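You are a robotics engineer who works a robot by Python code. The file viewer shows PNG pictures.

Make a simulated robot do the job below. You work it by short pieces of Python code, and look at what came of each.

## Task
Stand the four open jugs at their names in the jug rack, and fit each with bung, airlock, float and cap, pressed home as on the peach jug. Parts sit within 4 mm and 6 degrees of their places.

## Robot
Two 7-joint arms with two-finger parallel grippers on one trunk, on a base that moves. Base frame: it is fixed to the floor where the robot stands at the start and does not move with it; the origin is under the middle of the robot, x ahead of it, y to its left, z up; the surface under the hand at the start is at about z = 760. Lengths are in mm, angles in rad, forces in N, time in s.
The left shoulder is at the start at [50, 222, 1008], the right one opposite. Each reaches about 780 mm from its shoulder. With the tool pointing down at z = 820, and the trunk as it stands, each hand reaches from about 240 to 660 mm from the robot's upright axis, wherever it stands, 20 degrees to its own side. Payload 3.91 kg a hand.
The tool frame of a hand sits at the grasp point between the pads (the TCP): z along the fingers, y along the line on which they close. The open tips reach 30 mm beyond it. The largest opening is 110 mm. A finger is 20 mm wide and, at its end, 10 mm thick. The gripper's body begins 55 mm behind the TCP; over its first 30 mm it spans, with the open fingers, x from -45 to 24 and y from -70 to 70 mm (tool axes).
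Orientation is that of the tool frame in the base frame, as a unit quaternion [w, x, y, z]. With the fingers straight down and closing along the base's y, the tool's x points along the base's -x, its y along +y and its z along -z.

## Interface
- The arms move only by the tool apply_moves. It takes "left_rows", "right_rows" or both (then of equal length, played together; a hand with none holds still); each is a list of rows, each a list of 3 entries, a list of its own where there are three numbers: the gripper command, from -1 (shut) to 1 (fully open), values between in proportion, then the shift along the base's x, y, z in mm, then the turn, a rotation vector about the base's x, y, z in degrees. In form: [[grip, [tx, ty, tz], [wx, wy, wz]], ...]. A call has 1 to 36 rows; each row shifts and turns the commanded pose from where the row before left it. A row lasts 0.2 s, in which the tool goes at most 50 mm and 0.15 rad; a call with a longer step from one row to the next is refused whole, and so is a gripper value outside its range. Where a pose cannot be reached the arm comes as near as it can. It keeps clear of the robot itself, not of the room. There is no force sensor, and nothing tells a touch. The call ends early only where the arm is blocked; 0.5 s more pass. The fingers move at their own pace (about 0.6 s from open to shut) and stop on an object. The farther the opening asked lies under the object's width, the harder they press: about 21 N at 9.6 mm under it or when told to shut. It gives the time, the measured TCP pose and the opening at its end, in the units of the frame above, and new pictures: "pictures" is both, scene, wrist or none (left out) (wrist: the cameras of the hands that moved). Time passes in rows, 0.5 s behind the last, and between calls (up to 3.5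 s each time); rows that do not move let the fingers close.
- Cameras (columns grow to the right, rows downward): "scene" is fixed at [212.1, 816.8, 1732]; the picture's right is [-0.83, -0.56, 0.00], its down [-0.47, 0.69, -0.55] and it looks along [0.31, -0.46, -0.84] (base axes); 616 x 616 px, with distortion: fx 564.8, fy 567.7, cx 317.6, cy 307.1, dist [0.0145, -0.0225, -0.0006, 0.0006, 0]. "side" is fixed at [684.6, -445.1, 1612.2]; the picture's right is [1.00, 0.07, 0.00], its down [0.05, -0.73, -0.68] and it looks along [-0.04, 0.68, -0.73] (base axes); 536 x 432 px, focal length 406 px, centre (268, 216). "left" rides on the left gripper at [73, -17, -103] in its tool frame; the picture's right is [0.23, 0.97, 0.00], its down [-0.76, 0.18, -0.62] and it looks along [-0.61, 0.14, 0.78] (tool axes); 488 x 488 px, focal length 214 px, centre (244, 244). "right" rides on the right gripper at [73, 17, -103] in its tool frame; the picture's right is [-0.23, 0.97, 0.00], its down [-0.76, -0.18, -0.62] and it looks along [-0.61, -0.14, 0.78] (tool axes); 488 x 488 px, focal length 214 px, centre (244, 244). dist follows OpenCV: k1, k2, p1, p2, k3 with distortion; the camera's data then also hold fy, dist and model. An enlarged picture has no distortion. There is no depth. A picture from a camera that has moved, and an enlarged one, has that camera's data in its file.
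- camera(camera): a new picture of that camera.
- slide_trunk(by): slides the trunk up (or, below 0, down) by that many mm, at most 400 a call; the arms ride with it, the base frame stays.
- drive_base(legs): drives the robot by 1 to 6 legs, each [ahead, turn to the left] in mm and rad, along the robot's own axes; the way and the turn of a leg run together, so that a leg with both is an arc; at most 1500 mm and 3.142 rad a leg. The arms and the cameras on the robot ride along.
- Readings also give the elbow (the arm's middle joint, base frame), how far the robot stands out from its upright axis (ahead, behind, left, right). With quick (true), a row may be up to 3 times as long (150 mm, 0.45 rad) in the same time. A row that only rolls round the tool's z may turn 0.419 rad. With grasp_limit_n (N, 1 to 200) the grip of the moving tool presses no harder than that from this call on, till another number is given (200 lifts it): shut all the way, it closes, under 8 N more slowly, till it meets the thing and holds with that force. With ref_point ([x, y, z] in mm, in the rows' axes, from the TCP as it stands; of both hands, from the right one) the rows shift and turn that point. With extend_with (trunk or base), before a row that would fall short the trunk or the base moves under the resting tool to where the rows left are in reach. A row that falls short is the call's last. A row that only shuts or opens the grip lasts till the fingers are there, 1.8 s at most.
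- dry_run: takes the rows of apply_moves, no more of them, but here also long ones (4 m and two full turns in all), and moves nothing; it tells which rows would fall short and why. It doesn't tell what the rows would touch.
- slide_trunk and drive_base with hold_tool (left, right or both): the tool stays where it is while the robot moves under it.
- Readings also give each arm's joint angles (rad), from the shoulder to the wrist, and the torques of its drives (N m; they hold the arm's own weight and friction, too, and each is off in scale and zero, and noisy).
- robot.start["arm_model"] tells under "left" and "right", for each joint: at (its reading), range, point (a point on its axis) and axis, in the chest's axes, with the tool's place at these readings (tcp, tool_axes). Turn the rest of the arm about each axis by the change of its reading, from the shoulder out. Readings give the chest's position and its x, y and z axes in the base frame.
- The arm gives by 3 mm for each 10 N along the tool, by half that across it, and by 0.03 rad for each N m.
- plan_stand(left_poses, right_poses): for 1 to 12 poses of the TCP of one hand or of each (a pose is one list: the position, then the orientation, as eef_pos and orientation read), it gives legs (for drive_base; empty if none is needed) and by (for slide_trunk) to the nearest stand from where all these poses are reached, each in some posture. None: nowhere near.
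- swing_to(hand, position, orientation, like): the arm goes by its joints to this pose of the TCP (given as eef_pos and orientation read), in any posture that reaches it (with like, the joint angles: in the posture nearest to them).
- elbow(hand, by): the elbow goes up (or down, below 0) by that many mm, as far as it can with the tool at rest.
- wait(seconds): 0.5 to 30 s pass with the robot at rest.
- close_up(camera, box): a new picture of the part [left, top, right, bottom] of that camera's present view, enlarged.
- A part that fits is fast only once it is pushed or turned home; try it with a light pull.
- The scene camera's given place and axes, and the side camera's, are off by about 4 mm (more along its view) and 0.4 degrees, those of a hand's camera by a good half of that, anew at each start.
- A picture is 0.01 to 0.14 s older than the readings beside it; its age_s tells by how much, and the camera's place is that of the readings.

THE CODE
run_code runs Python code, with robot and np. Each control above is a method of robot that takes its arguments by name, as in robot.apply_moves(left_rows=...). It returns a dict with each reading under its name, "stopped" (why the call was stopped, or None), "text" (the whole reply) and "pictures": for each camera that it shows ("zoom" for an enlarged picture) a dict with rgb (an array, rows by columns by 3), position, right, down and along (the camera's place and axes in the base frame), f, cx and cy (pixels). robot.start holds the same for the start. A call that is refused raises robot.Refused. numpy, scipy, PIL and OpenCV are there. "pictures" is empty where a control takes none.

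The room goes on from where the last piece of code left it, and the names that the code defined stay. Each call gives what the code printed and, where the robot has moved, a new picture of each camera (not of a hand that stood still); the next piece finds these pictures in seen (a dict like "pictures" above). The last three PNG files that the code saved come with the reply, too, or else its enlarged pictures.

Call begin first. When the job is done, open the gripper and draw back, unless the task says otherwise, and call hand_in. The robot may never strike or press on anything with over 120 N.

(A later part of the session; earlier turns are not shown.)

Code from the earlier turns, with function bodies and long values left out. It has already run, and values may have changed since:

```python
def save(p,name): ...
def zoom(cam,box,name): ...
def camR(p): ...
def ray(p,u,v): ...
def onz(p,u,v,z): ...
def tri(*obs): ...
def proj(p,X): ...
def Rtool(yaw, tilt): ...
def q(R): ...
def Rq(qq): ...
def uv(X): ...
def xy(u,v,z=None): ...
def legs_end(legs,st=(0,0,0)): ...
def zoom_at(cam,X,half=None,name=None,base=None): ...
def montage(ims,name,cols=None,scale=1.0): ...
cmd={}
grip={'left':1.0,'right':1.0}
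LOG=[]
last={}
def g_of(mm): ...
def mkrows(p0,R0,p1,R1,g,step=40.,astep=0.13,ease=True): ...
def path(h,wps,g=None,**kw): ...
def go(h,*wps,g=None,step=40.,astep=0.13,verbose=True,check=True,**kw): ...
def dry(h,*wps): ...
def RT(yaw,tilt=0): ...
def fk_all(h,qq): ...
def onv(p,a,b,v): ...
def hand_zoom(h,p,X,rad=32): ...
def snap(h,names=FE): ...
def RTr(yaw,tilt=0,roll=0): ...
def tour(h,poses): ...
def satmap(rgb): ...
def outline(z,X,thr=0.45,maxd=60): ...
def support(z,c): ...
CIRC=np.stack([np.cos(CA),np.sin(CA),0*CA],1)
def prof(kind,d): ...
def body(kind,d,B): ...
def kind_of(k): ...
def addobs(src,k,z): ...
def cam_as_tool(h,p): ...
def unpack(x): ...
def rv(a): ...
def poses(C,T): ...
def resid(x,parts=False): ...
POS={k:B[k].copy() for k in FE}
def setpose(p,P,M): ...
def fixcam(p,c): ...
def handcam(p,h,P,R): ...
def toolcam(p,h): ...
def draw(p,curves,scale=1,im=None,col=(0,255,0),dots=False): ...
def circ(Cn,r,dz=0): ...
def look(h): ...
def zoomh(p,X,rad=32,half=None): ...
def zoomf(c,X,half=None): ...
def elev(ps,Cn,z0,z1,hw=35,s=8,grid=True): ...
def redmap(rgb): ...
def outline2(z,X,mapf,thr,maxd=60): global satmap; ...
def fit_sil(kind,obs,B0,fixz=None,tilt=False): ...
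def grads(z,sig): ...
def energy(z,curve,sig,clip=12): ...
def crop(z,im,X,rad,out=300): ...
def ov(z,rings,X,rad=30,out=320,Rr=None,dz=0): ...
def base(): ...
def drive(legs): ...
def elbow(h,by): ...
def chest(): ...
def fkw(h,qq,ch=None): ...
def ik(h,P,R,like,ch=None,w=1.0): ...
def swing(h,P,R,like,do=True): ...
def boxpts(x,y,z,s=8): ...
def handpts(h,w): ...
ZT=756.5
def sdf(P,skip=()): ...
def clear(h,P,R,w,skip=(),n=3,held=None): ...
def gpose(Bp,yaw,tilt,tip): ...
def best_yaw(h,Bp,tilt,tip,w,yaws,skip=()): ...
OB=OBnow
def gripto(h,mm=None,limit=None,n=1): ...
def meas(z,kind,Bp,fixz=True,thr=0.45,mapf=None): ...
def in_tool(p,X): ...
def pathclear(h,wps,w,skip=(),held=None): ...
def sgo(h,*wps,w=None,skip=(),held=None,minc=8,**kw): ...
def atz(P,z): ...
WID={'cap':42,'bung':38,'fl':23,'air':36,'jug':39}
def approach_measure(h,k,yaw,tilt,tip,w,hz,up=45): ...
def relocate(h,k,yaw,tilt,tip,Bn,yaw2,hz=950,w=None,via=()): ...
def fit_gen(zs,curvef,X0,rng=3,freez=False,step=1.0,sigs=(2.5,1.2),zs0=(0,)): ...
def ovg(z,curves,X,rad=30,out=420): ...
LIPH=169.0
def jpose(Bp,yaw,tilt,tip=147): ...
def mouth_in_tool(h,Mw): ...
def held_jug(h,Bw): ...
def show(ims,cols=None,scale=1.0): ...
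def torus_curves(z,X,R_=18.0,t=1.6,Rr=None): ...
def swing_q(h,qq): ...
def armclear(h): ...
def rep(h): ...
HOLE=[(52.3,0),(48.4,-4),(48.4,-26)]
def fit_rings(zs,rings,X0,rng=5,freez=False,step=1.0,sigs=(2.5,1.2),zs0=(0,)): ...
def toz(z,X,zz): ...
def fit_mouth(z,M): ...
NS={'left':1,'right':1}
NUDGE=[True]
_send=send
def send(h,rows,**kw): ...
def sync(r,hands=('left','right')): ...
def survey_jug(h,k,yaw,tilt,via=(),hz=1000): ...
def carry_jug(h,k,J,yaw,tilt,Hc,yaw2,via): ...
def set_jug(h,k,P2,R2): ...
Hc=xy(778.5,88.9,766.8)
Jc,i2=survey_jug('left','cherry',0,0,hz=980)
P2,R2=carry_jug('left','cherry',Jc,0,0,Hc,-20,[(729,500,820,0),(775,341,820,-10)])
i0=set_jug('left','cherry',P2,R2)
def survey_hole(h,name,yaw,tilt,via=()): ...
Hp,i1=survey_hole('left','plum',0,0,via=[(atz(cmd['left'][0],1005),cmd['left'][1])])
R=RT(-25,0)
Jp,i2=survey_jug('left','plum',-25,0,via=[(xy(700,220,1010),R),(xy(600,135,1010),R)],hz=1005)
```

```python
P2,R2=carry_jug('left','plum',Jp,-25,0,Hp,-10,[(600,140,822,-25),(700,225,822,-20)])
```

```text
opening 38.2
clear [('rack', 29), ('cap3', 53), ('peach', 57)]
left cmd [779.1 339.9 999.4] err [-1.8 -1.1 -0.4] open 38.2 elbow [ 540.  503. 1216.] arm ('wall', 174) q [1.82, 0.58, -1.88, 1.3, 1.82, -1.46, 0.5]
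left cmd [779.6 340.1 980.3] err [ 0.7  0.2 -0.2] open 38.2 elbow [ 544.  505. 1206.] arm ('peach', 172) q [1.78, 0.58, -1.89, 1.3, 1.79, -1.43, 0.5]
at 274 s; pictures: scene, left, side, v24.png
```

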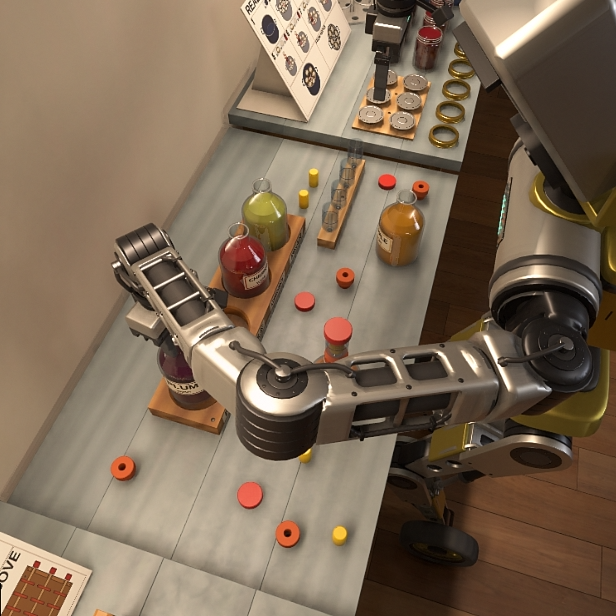

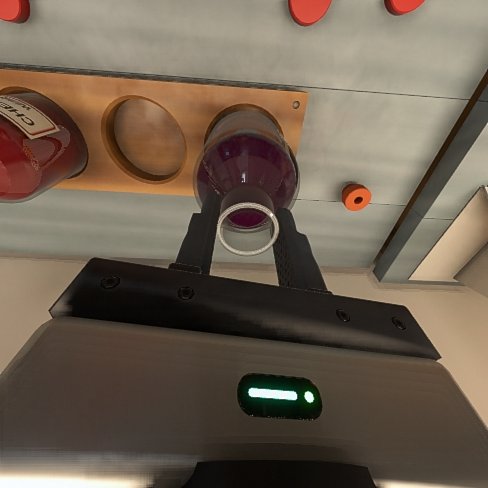

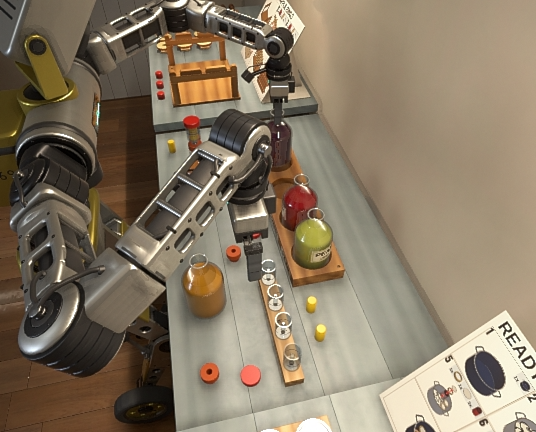

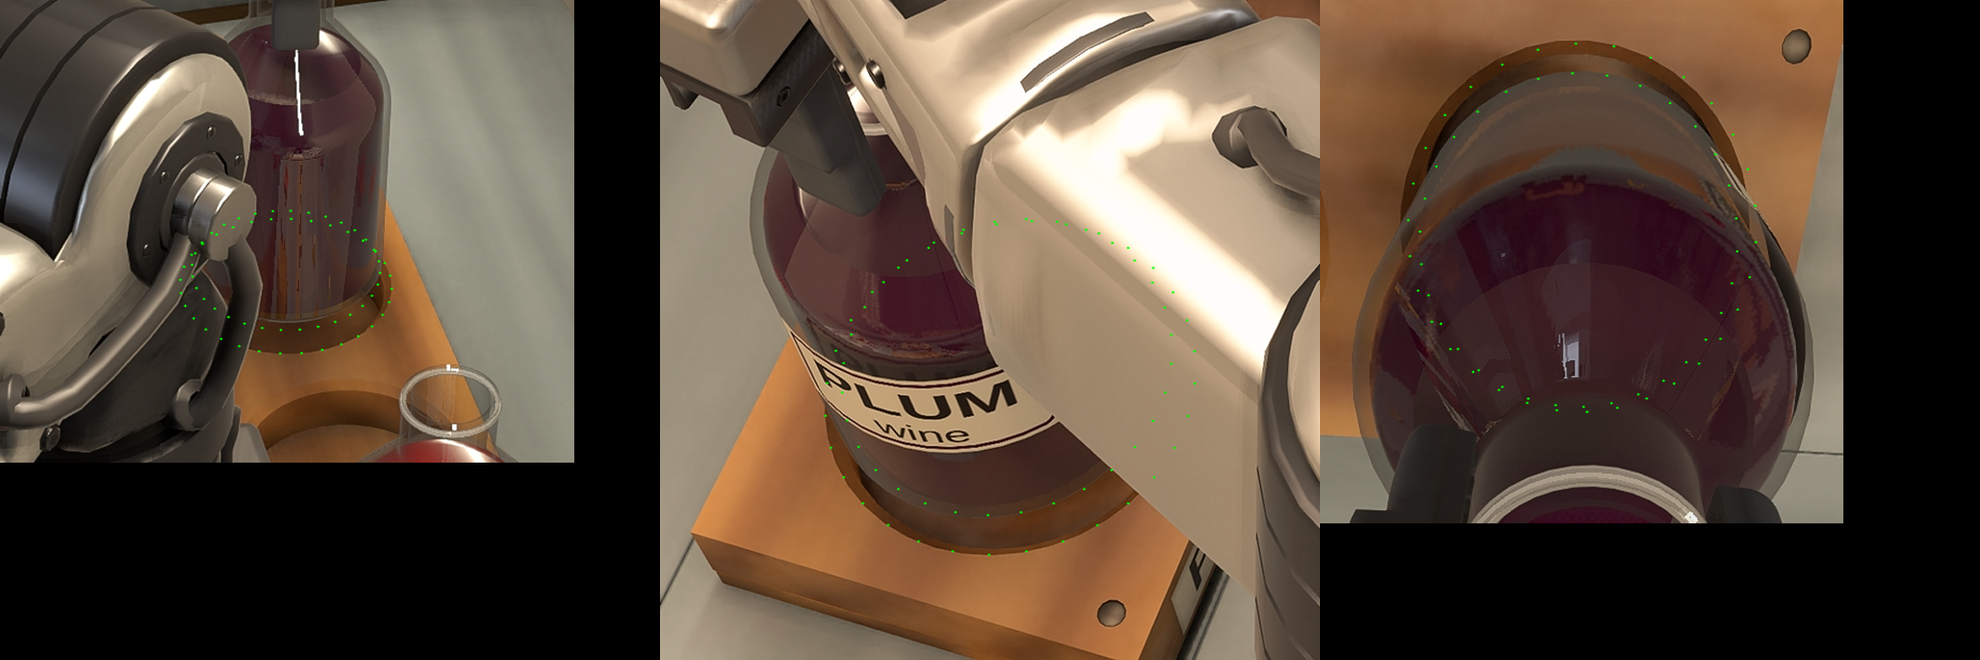

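```python
i0=set_jug('left','plum',P2,R2)
sgo('left',(atz(cmd['left'][0],1060),cmd['left'][1]),(xy(640,540,1110),RT(0,0)))
for t,y1,y2 in [(12,75,30),(15,80,30),(12,90,30)]:
    P,R=jpose(OB['apple'][1],y1,t);P2,R2=jpose(np.r_[POS['applehole'][:2],766.8],y2,t)
    wps=[(atz(P,1005),R),(P,R),(atz(P,1005),R),(xy(640,120,1005),R2),(atz(P2,1005),R2),(P2,R2)]
    print(t,y1,y2,pathclear('right',wps,68,skip=['apple']),dry('right',*wps)[:200])
show([i0])
```

```text
left cmd [779.5 340.1 943.8] err [-1.1 -0.9  1. ] open 38.2 elbow [ 548.  498. 1194.] arm ('peach', 157) q [1.72, 0.57, -1.92, 1.3, 1.77, -1.36, 0.5]
plum mouth [778.78 340.88 935.8 ] [778.67 340.87 936.02] 0.51
clear [('plum', 38), ('posterL', 126), ('peach', 130)]
left cmd [ 639.8  540.1 1109.7] err [-1.   0.3 -1.5] open 66.3 elbow [ 379.  635. 1213.] arm ('peach', 211) q [2.19, 1.27, -1.86, 1.68, 1.79, -1.85, 0.42]
12 75 30 [('plum', 47), ('cherry', 49), ('air1', 103)] right hand would fall short: row 1, 2, 3 (row 1: joint 4 at its end (1 is at the shoulder); short by 22.0 mm and 0.14 rad; another posture of the arm reaches the last pose; with extend_with the robot 
15 80 30 [('plum', 47), ('cherry', 49), ('peach', 103)] right hand would fall short: row 1, 2, 3 (row 1: joint 4 at its end (1 is at the shoulder); short by 17.0 mm and 0.122 rad; another posture of the arm reaches the last pose; with extend_with the robot
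12 90 30 [('plum', 47), ('cherry', 49), ('air1', 103)] right hand would fall short: row 2, 3 (row 2: joint 4 at its end (1 is at the shoulder); short by 72.0 mm and 0.0 rad; another posture of the arm reaches the last pose; with extend_with the robot look
at 282 s; pictures: scene, left, side, v25.png
```

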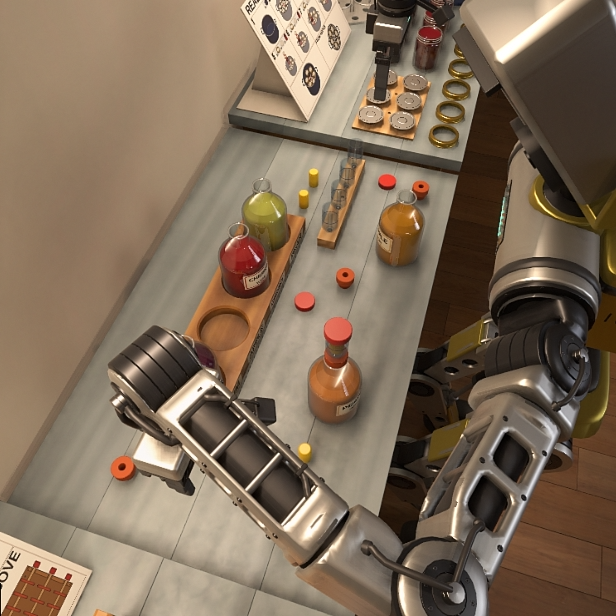

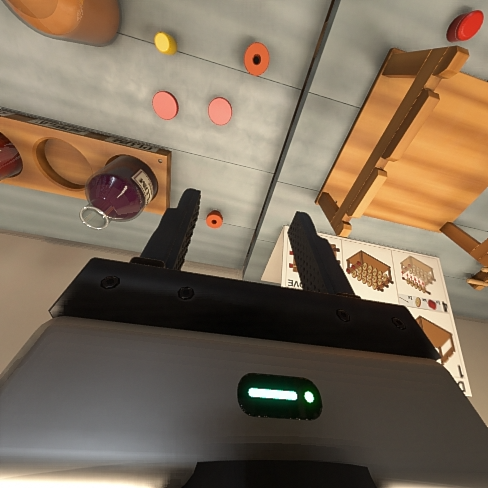

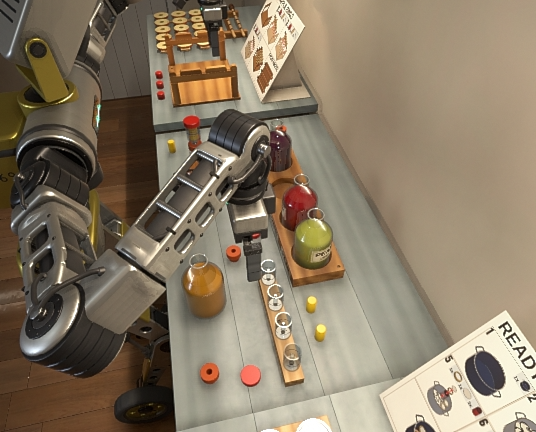

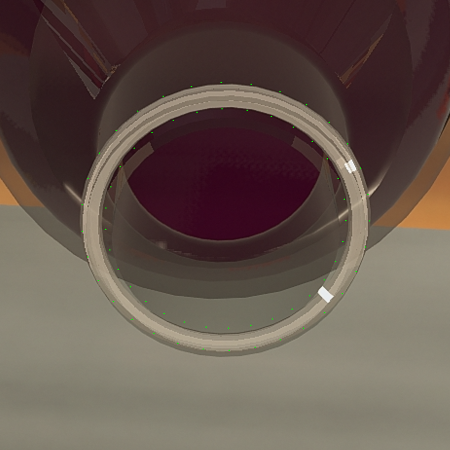

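```python
drive([[-66,0]])
drive([[0,-np.pi/2],[-148,0],[0,np.pi/2]])
b=base();drive([[0,-np.radians(b[2])],[256-b[0],0]])
for t,y1,y2 in [(0,0,15),(0,20,15)]:
    P,R=jpose(OB['apple'][1],y1,t);P2,R2=jpose(np.r_[POS['applehole'][:2],766.8],y2,t)
    wps=[(atz(P,1005),R),(P,R),(atz(P,1005),R),(xy(620,100,1005),R2),(xy(680,215,1005),R2),(atz(P2,1005),R2),(P2,R2)]
    print(t,y1,y2,pathclear('right',wps,68,skip=['apple']),dry('right',*wps)[:200])
```

```text
stopped: None base [174.05 131.12   0.03]
stopped: None base [173.29 281.7    0.66]
stopped: None base [256.41 279.46  -0.31]
0 0 15 [('plum', 45), ('cherry', 48), ('peach', 81)] every row is in reach
0 20 15 [('plum', 45), ('cherry', 48), ('peach', 81)] every row is in reach
at 294 s; pictures: scene, right, left, side
```

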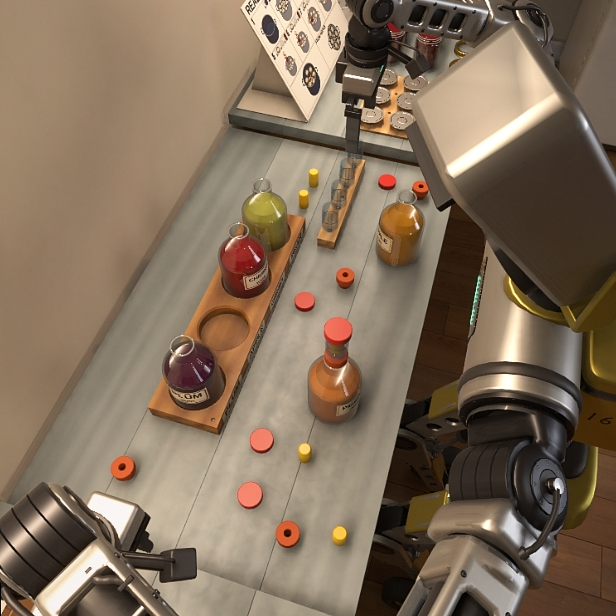

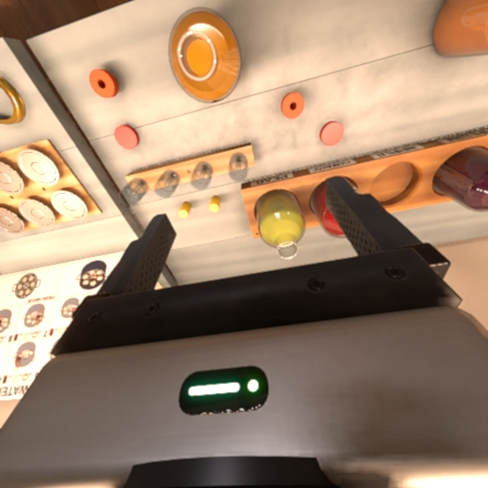

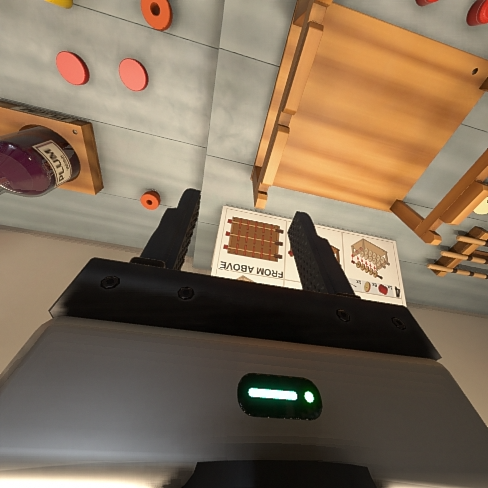

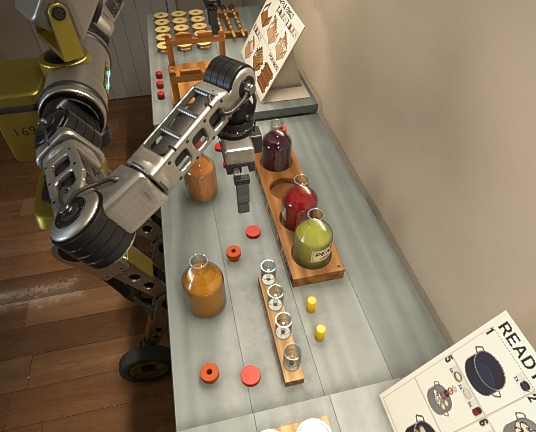

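```python
Ha,i1=survey_hole('right','apple',15,0,via=[(xy(650,80,1030),RT(15,0)),(xy(700,200,1005),RT(15,0))])
Ja,i2=survey_jug('right','apple',0,0,via=[(xy(690,200,1005),RT(15,0)),(xy(620,60,1005),RT(10,0))],hz=1005)
show([i1,i2])
```

```text
clear [('pear', 113), ('cherry', 117), ('peach', 139)]
right cmd [ 651.    79.6 1030.7] err [ 2.  -0.8  1.4] open 110.1 elbow [ 493. -162. 1220.] arm ('apple', 210) q [1.91, 0.89, -1.75, 1.98, 1.8, -1.57, 0.8]
clear [('cherry', 63), ('peach', 95), ('plum', 101)]
right cmd [ 699.6  200.3 1004.7] err [-1.3  0.9 -0.9] open 110.1 elbow [ 573.  -58. 1216.] arm ('peach', 175) q [1.79, 0.46, -1.74, 1.68, 1.76, -1.48, 0.92]
clear [('cherry', 54), ('plum', 54), ('peach', 99)]
right cmd [ 778.7  216.  1003.9] err [-1.2  1.1  0.4] open 110.1 elbow [ 593.   -3. 1204.] arm ('wall', 174) q [1.75, 0.27, -1.74, 1.23, 1.77, -1.52, 0.67]
hole [779.02 213.56 792.87] 0.54 map [779.02 215.77 792.87] off [-0.79  0.54 -0.55]
clear [('cherry', 72), ('plum', 73), ('peach', 92)]
right cmd [ 690.3  199.9 1005.1] err [ 1.4 -0.3  0.7] open 68.3 elbow [ 569.  -60. 1222.] arm ('peach', 173) q [1.82, 0.47, -1.76, 1.72, 1.78, -1.46, 0.94]
clear [('cherry', 82), ('peach', 98), ('plum', 129)]
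right cmd [ 619.9   60.4 1004.3] err [-0.5  2.  -3.7] open 68.3 elbow [ 468. -189. 1205.] arm ('apple', 206) q [1.9, 1.02, -1.81, 2.14, 1.74, -1.51, 0.92]
clear [('air1', 137), ('pear', 139), ('cherry', 147)]
right cmd [ 499.1  -96.1 1005.2] err [-0.4 -0.5  1.2] open 68.3 elbow [ 255. -236. 1131.] arm ('apple', 194) q [1.95, 1.82, -1.71, 2.39, 1.68, -1.79, 0.59]
clear [('air2', 158), ('air1', 160), ('air3', 178)]
right cmd [499.2 -96.2 978.1] err [ 0.1 -0.6 -1.8] open 68.3 elbow [ 249. -234. 1132.] arm ('apple', 174) q [1.88, 1.83, -1.78, 2.4, 1.59, -1.7, 0.57]
mouth [498.64 -96.84 925.5 ] [499.1  -96.94 924.49] 0.43 map [499.16 -96.05 925.5 ] off [ 0.06 -0.92 -0.15]
at 303 s; pictures: scene, right, side, v26.png
```

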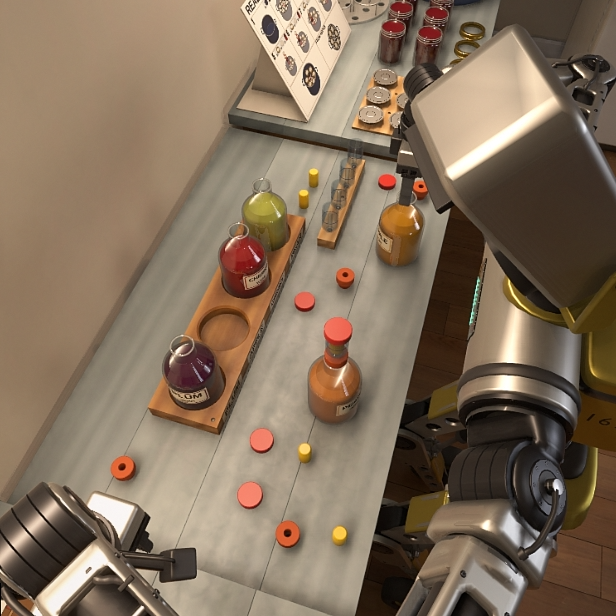

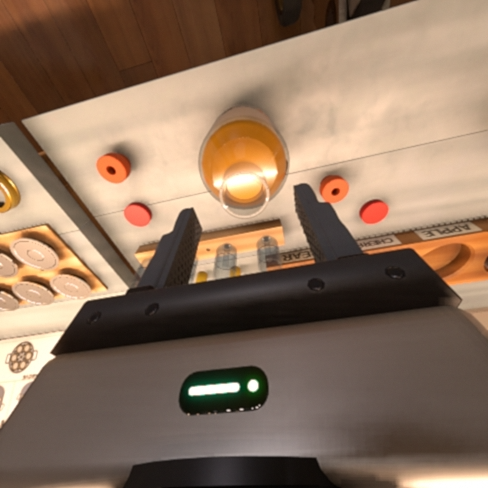

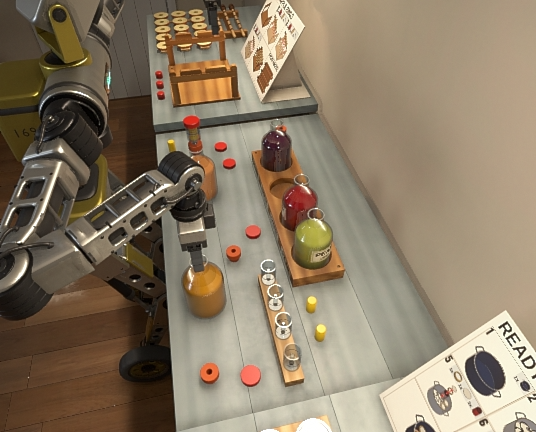

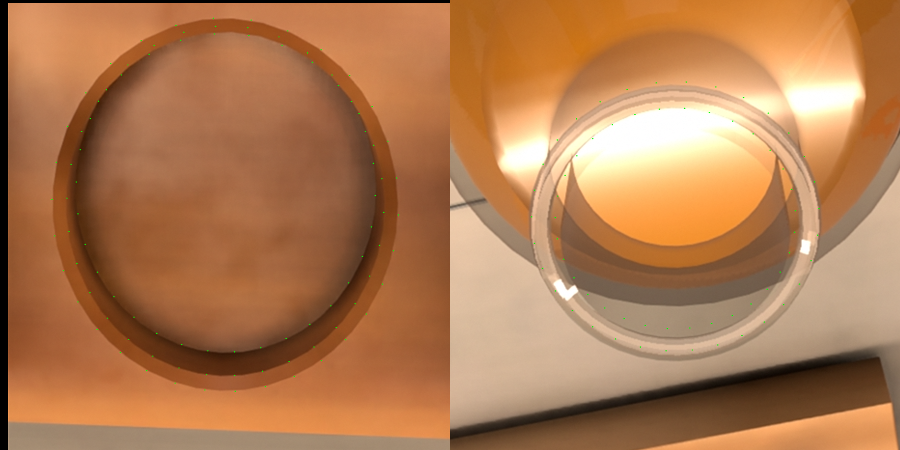

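```python
P2,R2=carry_jug('right','apple',Ja,0,0,Ha,15,[(560,10,825,5),(665,170,825,15),(690,214,822,15)])
```

```text
opening 38.8
clear [('rack', 29), ('cherry', 32), ('plum', 34)]
right cmd [780.  213.1 999.6] err [ 2.1 -0.6  1.2] open 38.8 elbow [ 591.   -7. 1205.] arm ('wall', 172) q [1.76, 0.27, -1.77, 1.23, 1.79, -1.5, 0.66]
right cmd [779.6 213.  980.3] err [-0.1 -0.8  0.6] open 38.7 elbow [ 591.   -6. 1195.] arm ('wall', 173) q [1.73, 0.28, -1.78, 1.24, 1.77, -1.47, 0.67]
at 314 s; pictures: scene, right, side, v27.png
```

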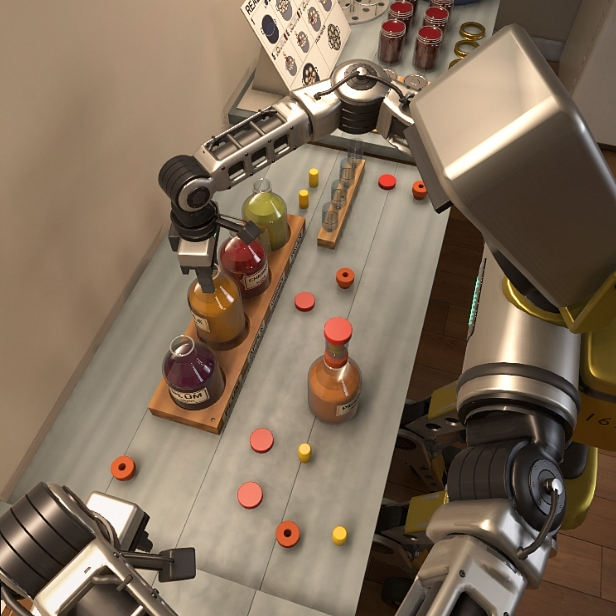

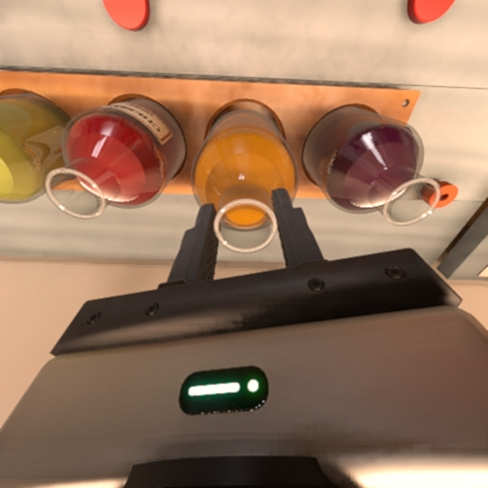

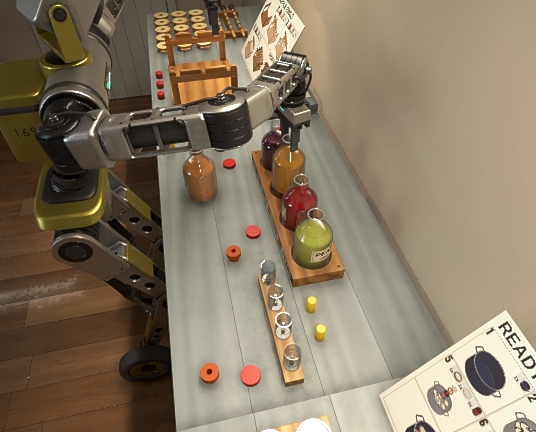

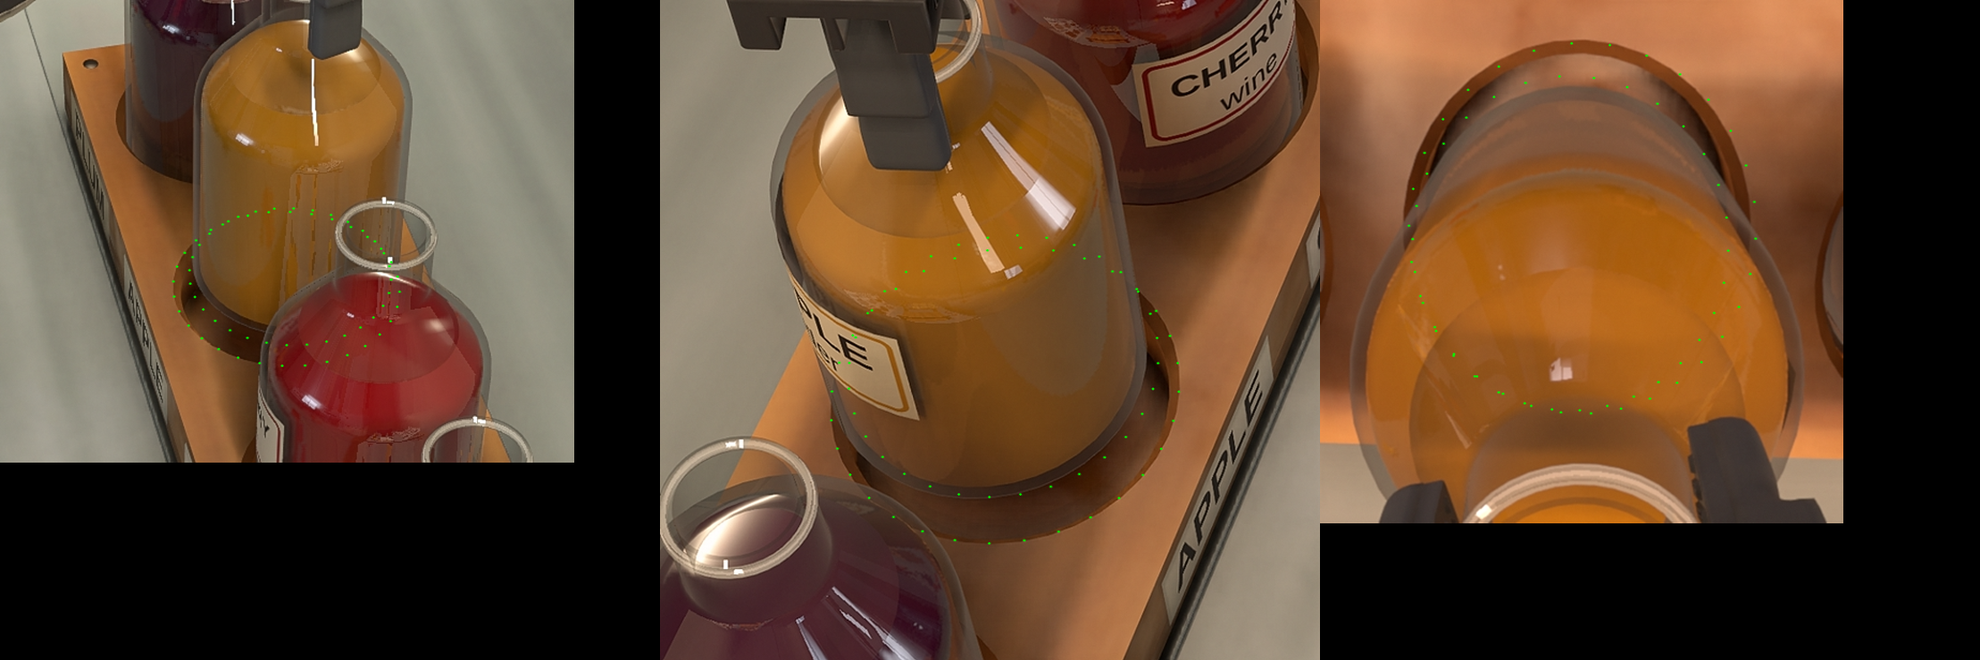

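```python
P2=P2+xy(-2.3,1.0,0)
go('right',(P2+[0,0,34],R2),step=10)
i0=set_jug('right','apple',P2,R2)
sgo('right',(atz(cmd['right'][0],1010),cmd['right'][1]),(xy(640,60,1010),RT(0,0)))
show([i0,zoomf('side',xy(779,150,860),half=75),zoomf('scene',xy(779,150,860),half=130)])
```

```text
right cmd [777.4 213.9 977.9] err [ 0.7 -1.5 -1.5] open 38.7 elbow [ 589.   -8. 1196.] arm ('wall', 175) q [1.73, 0.28, -1.78, 1.26, 1.76, -1.46, 0.68]
right cmd [777.3 214.2 943.7] err [-1.3 -0.3  1. ] open 38.7 elbow [ 596.   -4. 1180.] arm ('cherry', 157) q [1.68, 0.27, -1.81, 1.25, 1.74, -1.4, 0.69]
apple mouth [777.83 214.72 935.8 ] [778.87 214.78 933.69] 0.48
clear [('apple', 34), ('cherry', 49), ('plum', 71)]
right cmd [ 639.7   60.2 1009.9] err [-1.7  1.  -0.3] open 65.5 elbow [ 478. -179. 1217.] arm ('peach', 228) q [1.9, 0.98, -1.81, 2.06, 1.75, -1.52, 1.04]
at 322 s; pictures: scene, right, side, v28.png
```

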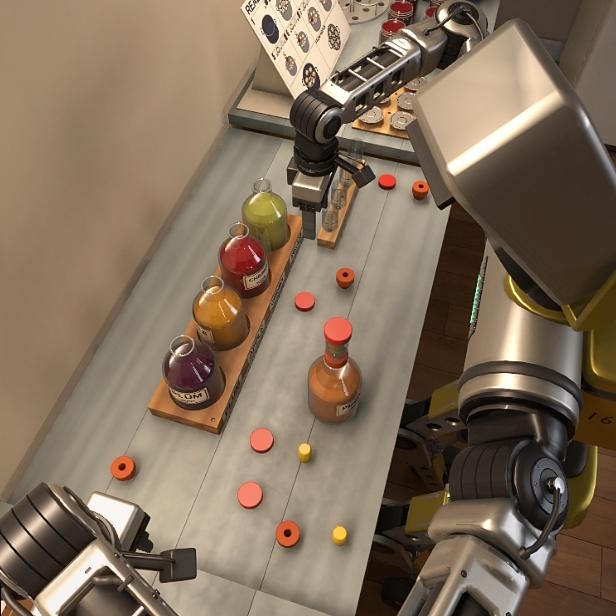

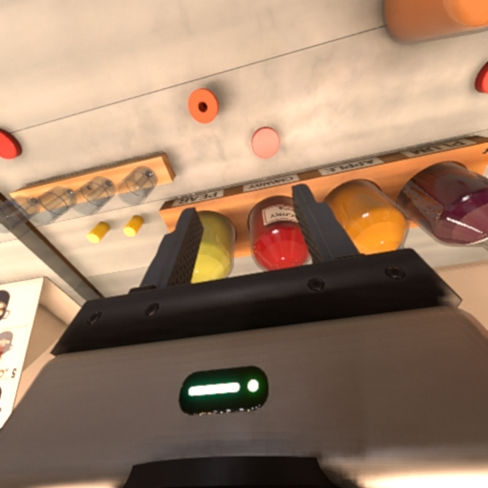

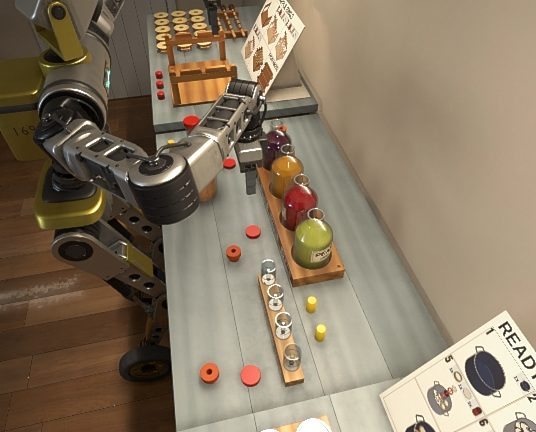

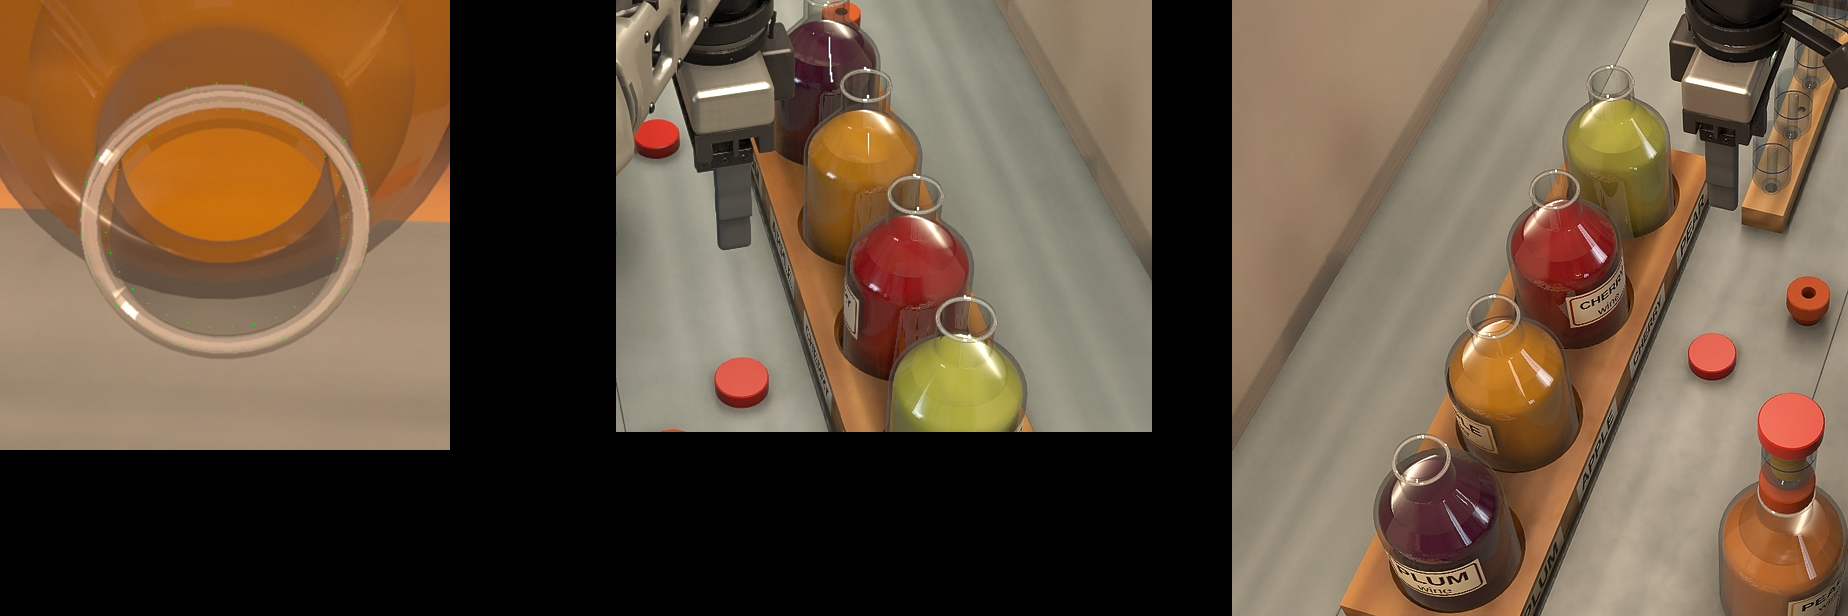

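```python
for k in ['pear','cherry','apple','plum']:
    M=OB[k][1]+[0,0,LIPH];zs=[zoomf(c,M) for c in ('scene','side')]
    X,e=fit_gen(zs,torus_curves,M,rng=3,freez=True,zs0=(-1,0,1));print(k,'fixed cams',uv(X),round(e,2),'hand',uv(M));POS[k+'_fix']=X
HELD={}
def pick(h,k,yaw,tip,hz=990,w=None,lift=30,limit=None):
    kind=OB[k][0];w=w or WID[kind]+20
    off,dz,z=approach_measure(h,k,yaw,0,tip,w,hz,up=40);rep(h)
    P,R=gpose(OB[k][1],yaw,0,tip);P=P-off*0.7+[0,0,np.clip(dz,-1,1)*0.5]
    sgo(h,(P,R),step=12,w=w,skip=[k],verbose=False,minc=5)
    p=look(h);z0=zoomh(p,OB[k][1]+[0,0,tip],rad=36)
    x,e=meas(z0,kind,OB[k][1],False,**SEG[kind]);T0=in_tool(p,x);print('before grip, in tool',T0,round(e,2))
    NUDGE[0]=False;o=gripto(h,limit=limit);NUDGE[0]=True;print('opening',o);assert abs(o-WID[kind])<3.5
    go(h,(cmd[h][0]+[0,0,lift],R),step=12,verbose=False)
    T0[1]=0;HELD[h]=dict(k=k,kind=kind,T=T0,tilt=np.zeros(2));del OB[k]
    return z0
SEG={'bung':dict(thr=0.45),'cap':dict(thr=0.42,mapf=redmap),'fl':dict(thr=0.45)}
z0=pick('right','bung3',0,19.5)
p=look('right');Bw=p['tcp']+p['R'].apply(HELD['right']['T']);z1=zoomh(p,Bw+[0,0,18],rad=36)
BUNG=[(13.15,0),(19.05,16.3),(19.05,31.2),(18.3,31.9),(6.2,31.9)]
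show([ov(z1,BUNG,Bw,rad=32,out=600,dz=18),z0])
```

```text
pear fixed cams [777.21 -33.32 934.61] 0.63 hand [777.8 -34.5 935.8]
cherry fixed cams [779.58  89.31 934.18] 0.68 hand [778.14  87.37 935.8 ]
apple fixed cams [778.51 216.68 934.16] 0.69 hand [777.83 214.72 935.8 ]
plum fixed cams [779.28 342.68 934.46] 0.61 hand [778.78 340.88 935.8 ]
clear [('air1', 55), ('cap3', 64), ('holder', 66)]
bung3 free [586.05  19.62 756.95] 0.3 fixed z [586.22  19.57 756.5 ] 0.44 map [585.85  21.03 756.5 ] tcp-cmd [ 1.87  0.13 -0.2 ]
right cmd [586.2  21.1 845.9] err [ 1.7  0.4 -0.4] open 57.8 elbow [ 447. -204. 1150.] arm ('pear', 140) q [1.59, 1.12, -2.06, 2.16, 1.3, -1.18, 1.09]
clear [('air1', 27), ('cap3', 45), ('holder', 49)]
before grip, in tool [ 0.38 -0.45 50.43] 1.05
opening 37.1
at 328 s; pictures: scene, right, side, v29.png
```

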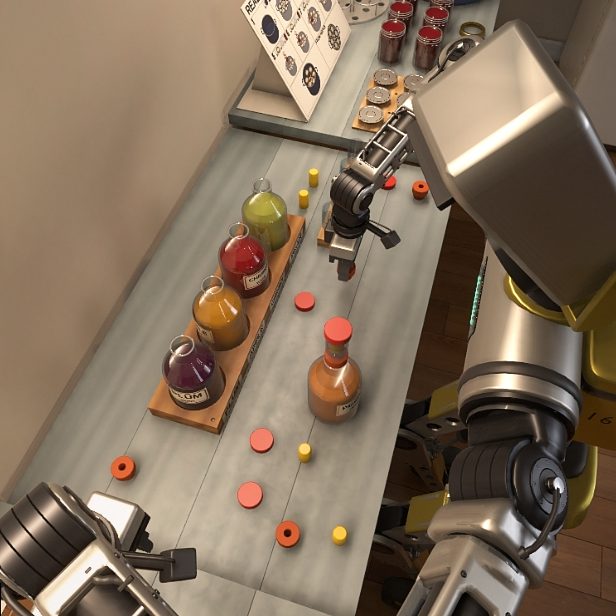

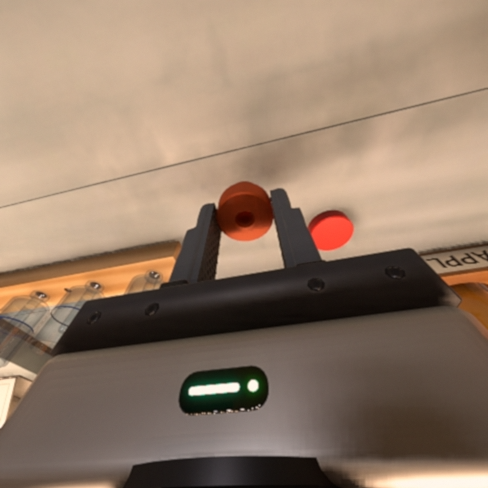

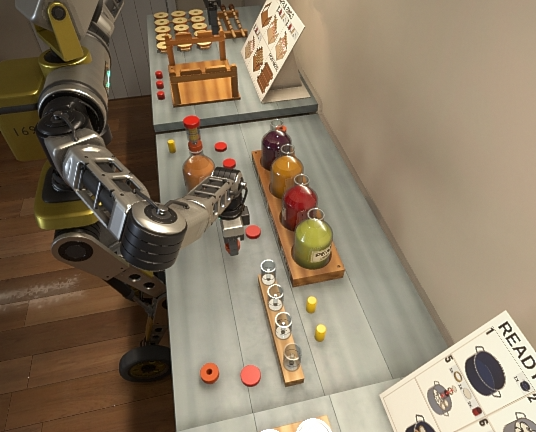

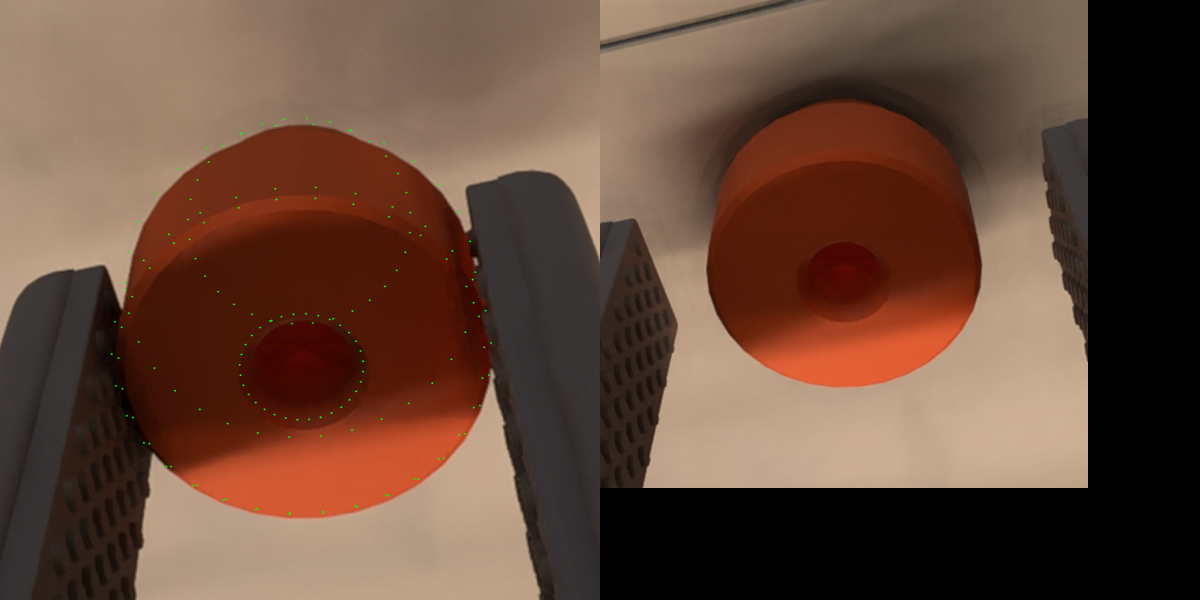

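```python
LIPZ=935.0
def rings_f(rings,Rr=None):
    cs=[CIRC*r+[0,0,dz] for r,dz in rings]
    if Rr is not None: cs=[Rr.apply(c) for c in cs]
    return lambda z,X:[c+X for c in cs]
BUNG=[(13.15,0),(19.05,16.3),(19.05,31.0),(18.2,31.9),(6.5,31.9)]
def refit_held(h,rings,dz=18,freez=True):
    p=look(h);H=HELD[h];Bw=p['tcp']+p['R'].apply(H['T']);z=zoomh(p,Bw+[0,0,dz],rad=36)
    X,e=fit_gen([z],rings_f(rings),Bw,rng=1.5,step=0.5,freez=freez);print('held',H['T'],'->',in_tool(p,X),round(e,2));H['T']=in_tool(p,X)
    return ov(z,rings,X,rad=32,out=600,dz=dz)
i1=refit_held('right',BUNG,freez=False)
def tcp_for(h,Bw,R): return np.asarray(Bw,float)-R.apply(HELD[h]['T'])
def held_pts(h,r,hh): return np.concatenate([CIRC[::8]*r+HELD[h]['T']-[0,0,a] for a in np.linspace(0,hh,4)])
h='right';R=RT(0,0);M=np.r_[OB['cherry'][1][:2],LIPZ]
Pt=tcp_for(h,M+[0,0,35],R)
sgo(h,(atz(cmd[h][0],Pt[2]),R),(Pt,R),held=held_pts(h,19,32))
def see_mouth(h,M):
    p=look(h);z=zoomh(p,M+[0,0,5],rad=36);X,e=fit_gen([z],torus_curves,M,rng=3,step=0.75)
    Bw=p['tcp']+p['R'].apply(HELD[h]['T']);dlt=X-Bw;print('mouth',uv(X),round(e,2),'mouth - part',uv(dlt))
    return dlt,X,ovg(z,torus_curves(z,X),X,rad=34,out=600)
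dlt,X,i2=see_mouth(h,M)
show([i1,i2])
```

```text
held [ 0.38  0.   50.43] -> [-0.56  0.1  50.43] 0.38
clear [('cherry', 32), ('air1', 59), ('cap3', 67)]
right cmd [ 778.    87.3 1020.2] err [ 2.1  0.  -1.2] open 37.1 elbow [ 555.  -93. 1217.] arm ('wall', 175) q [1.81, 0.59, -1.78, 1.37, 1.78, -1.54, 0.75]
mouth [778.9   87.36 935.  ] 0.49 mouth - part [ -0.36   0.07 -34.1 ]
at 331 s; pictures: scene, right, side, v30.png
```

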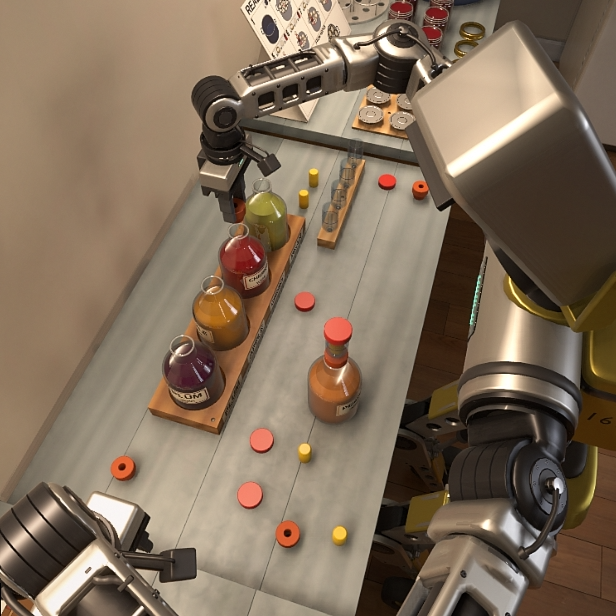

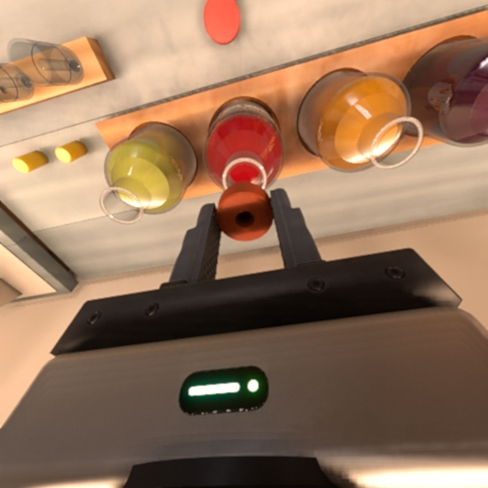

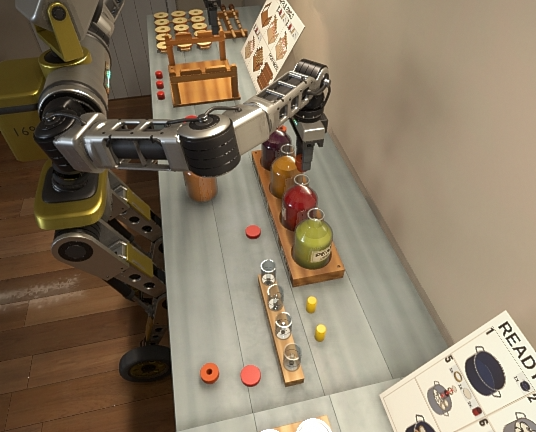

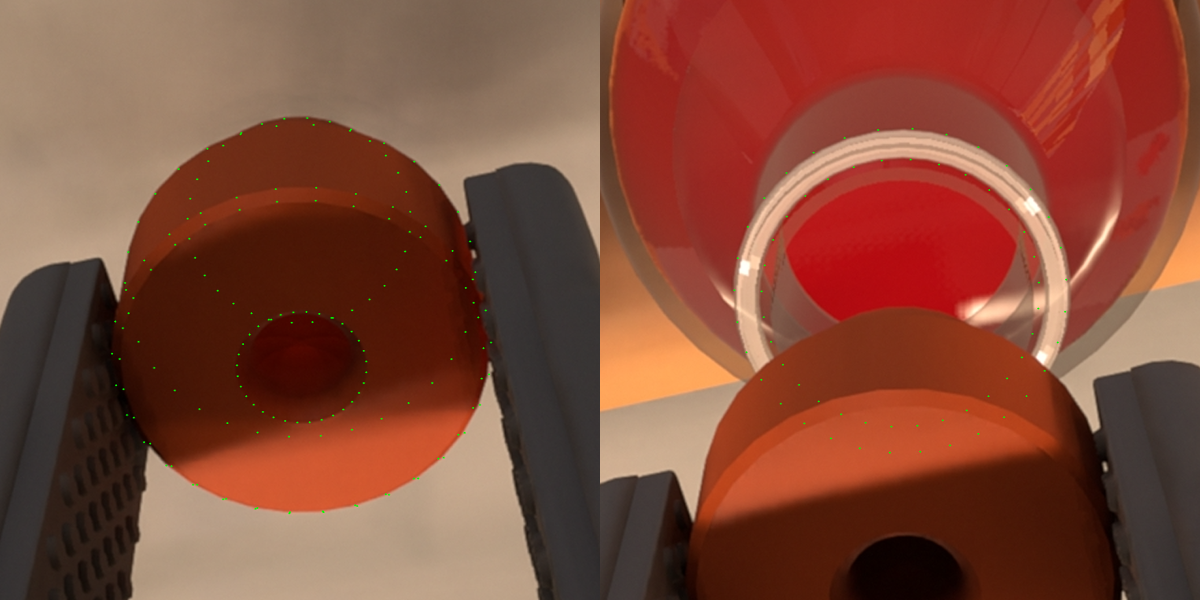

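```python
def rel(h,d,step=10,g=None):
    n=max(1,int(np.ceil(np.linalg.norm(d)/step)));g=grip[h] if g is None else g
    o=NUDGE[0];NUDGE[0]=False
    try: r=send(h,[[g,[float(x) for x in np.array(d)/n],[0,0,0]]]*n)
    finally: NUDGE[0]=o
    return LOG[-1][2]
def push(h,dzs,step=2):
    for dz in dzs:
        e=rel(h,[0,0,-dz],step);print('cmd z',round(cmd[h][0][2],1),'read z',last[h+'_eef_pos'][2],'err',uv(e).round(1),'rot',LOG[-1][3].round(1),'tq',np.round(last[h+'_joint torques'],1).tolist())
rel(h,dlt+[0,0,6]);dlt,X,i1=see_mouth(h,M)
zc=zoomf('scene',M+[0,0,10],half=30)
rel(h,[dlt[0],dlt[1],0]);push(h,[-dlt[2],5,3,2,2,2]);
zc2=zoomf('scene',M+[0,0,10],half=30);zs2=zoomf('side',M+[0,0,10],half=25);p=look(h);zh=zoomh(p,M+[0,0,5],rad=36)
show([i1,zc,zc2,zs2,zh],cols=3)
```

```text
mouth [778.98  88.06 935.  ] 0.45 mouth - part [ 0.41  1.56 -7.54]
cmd z 984.5 read z 985.1 err [-0.3 -0.3  0.6] rot [ 0.1  0.1 -0.2] tq [16.8, -1.2, 4.5, -2.4, -0.2, 0.2, -0.1]
cmd z 979.5 read z 980.3 err [ 0.9 -1.5  0.8] rot [-0.   0.1 -0.2] tq [16.0, -0.8, 4.5, -1.3, 0.0, 0.3, -0.2]
cmd z 976.5 read z 976.5 err [ 0.8 -0.7 -0. ] rot [-0.1 -0.3 -0.2] tq [15.4, -2.2, 4.6, -0.5, 0.4, 0.4, -0.2]
cmd z 974.5 read z 975.7 err [0.6 0.3 1.2] rot [-0.1 -0.1 -0.1] tq [15.9, -2.1, 4.8, -0.8, 0.5, 0.4, -0.2]
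cmd z 972.5 read z 974.0 err [ 0.9 -0.7  1.5] rot [-0.1 -0.1 -0.1] tq [15.6, -2.2, 4.5, -1.0, 0.4, 0.5, -0.2]
cmd z 970.5 read z 972.4 err [0.1 0.7 1.9] rot [-0.1 -0.1 -0.1] tq [15.8, -1.8, 5.1, -1.0, 0.4, 0.4, -0.2]
at 337 s; pictures: scene, right, side, v31.png
```

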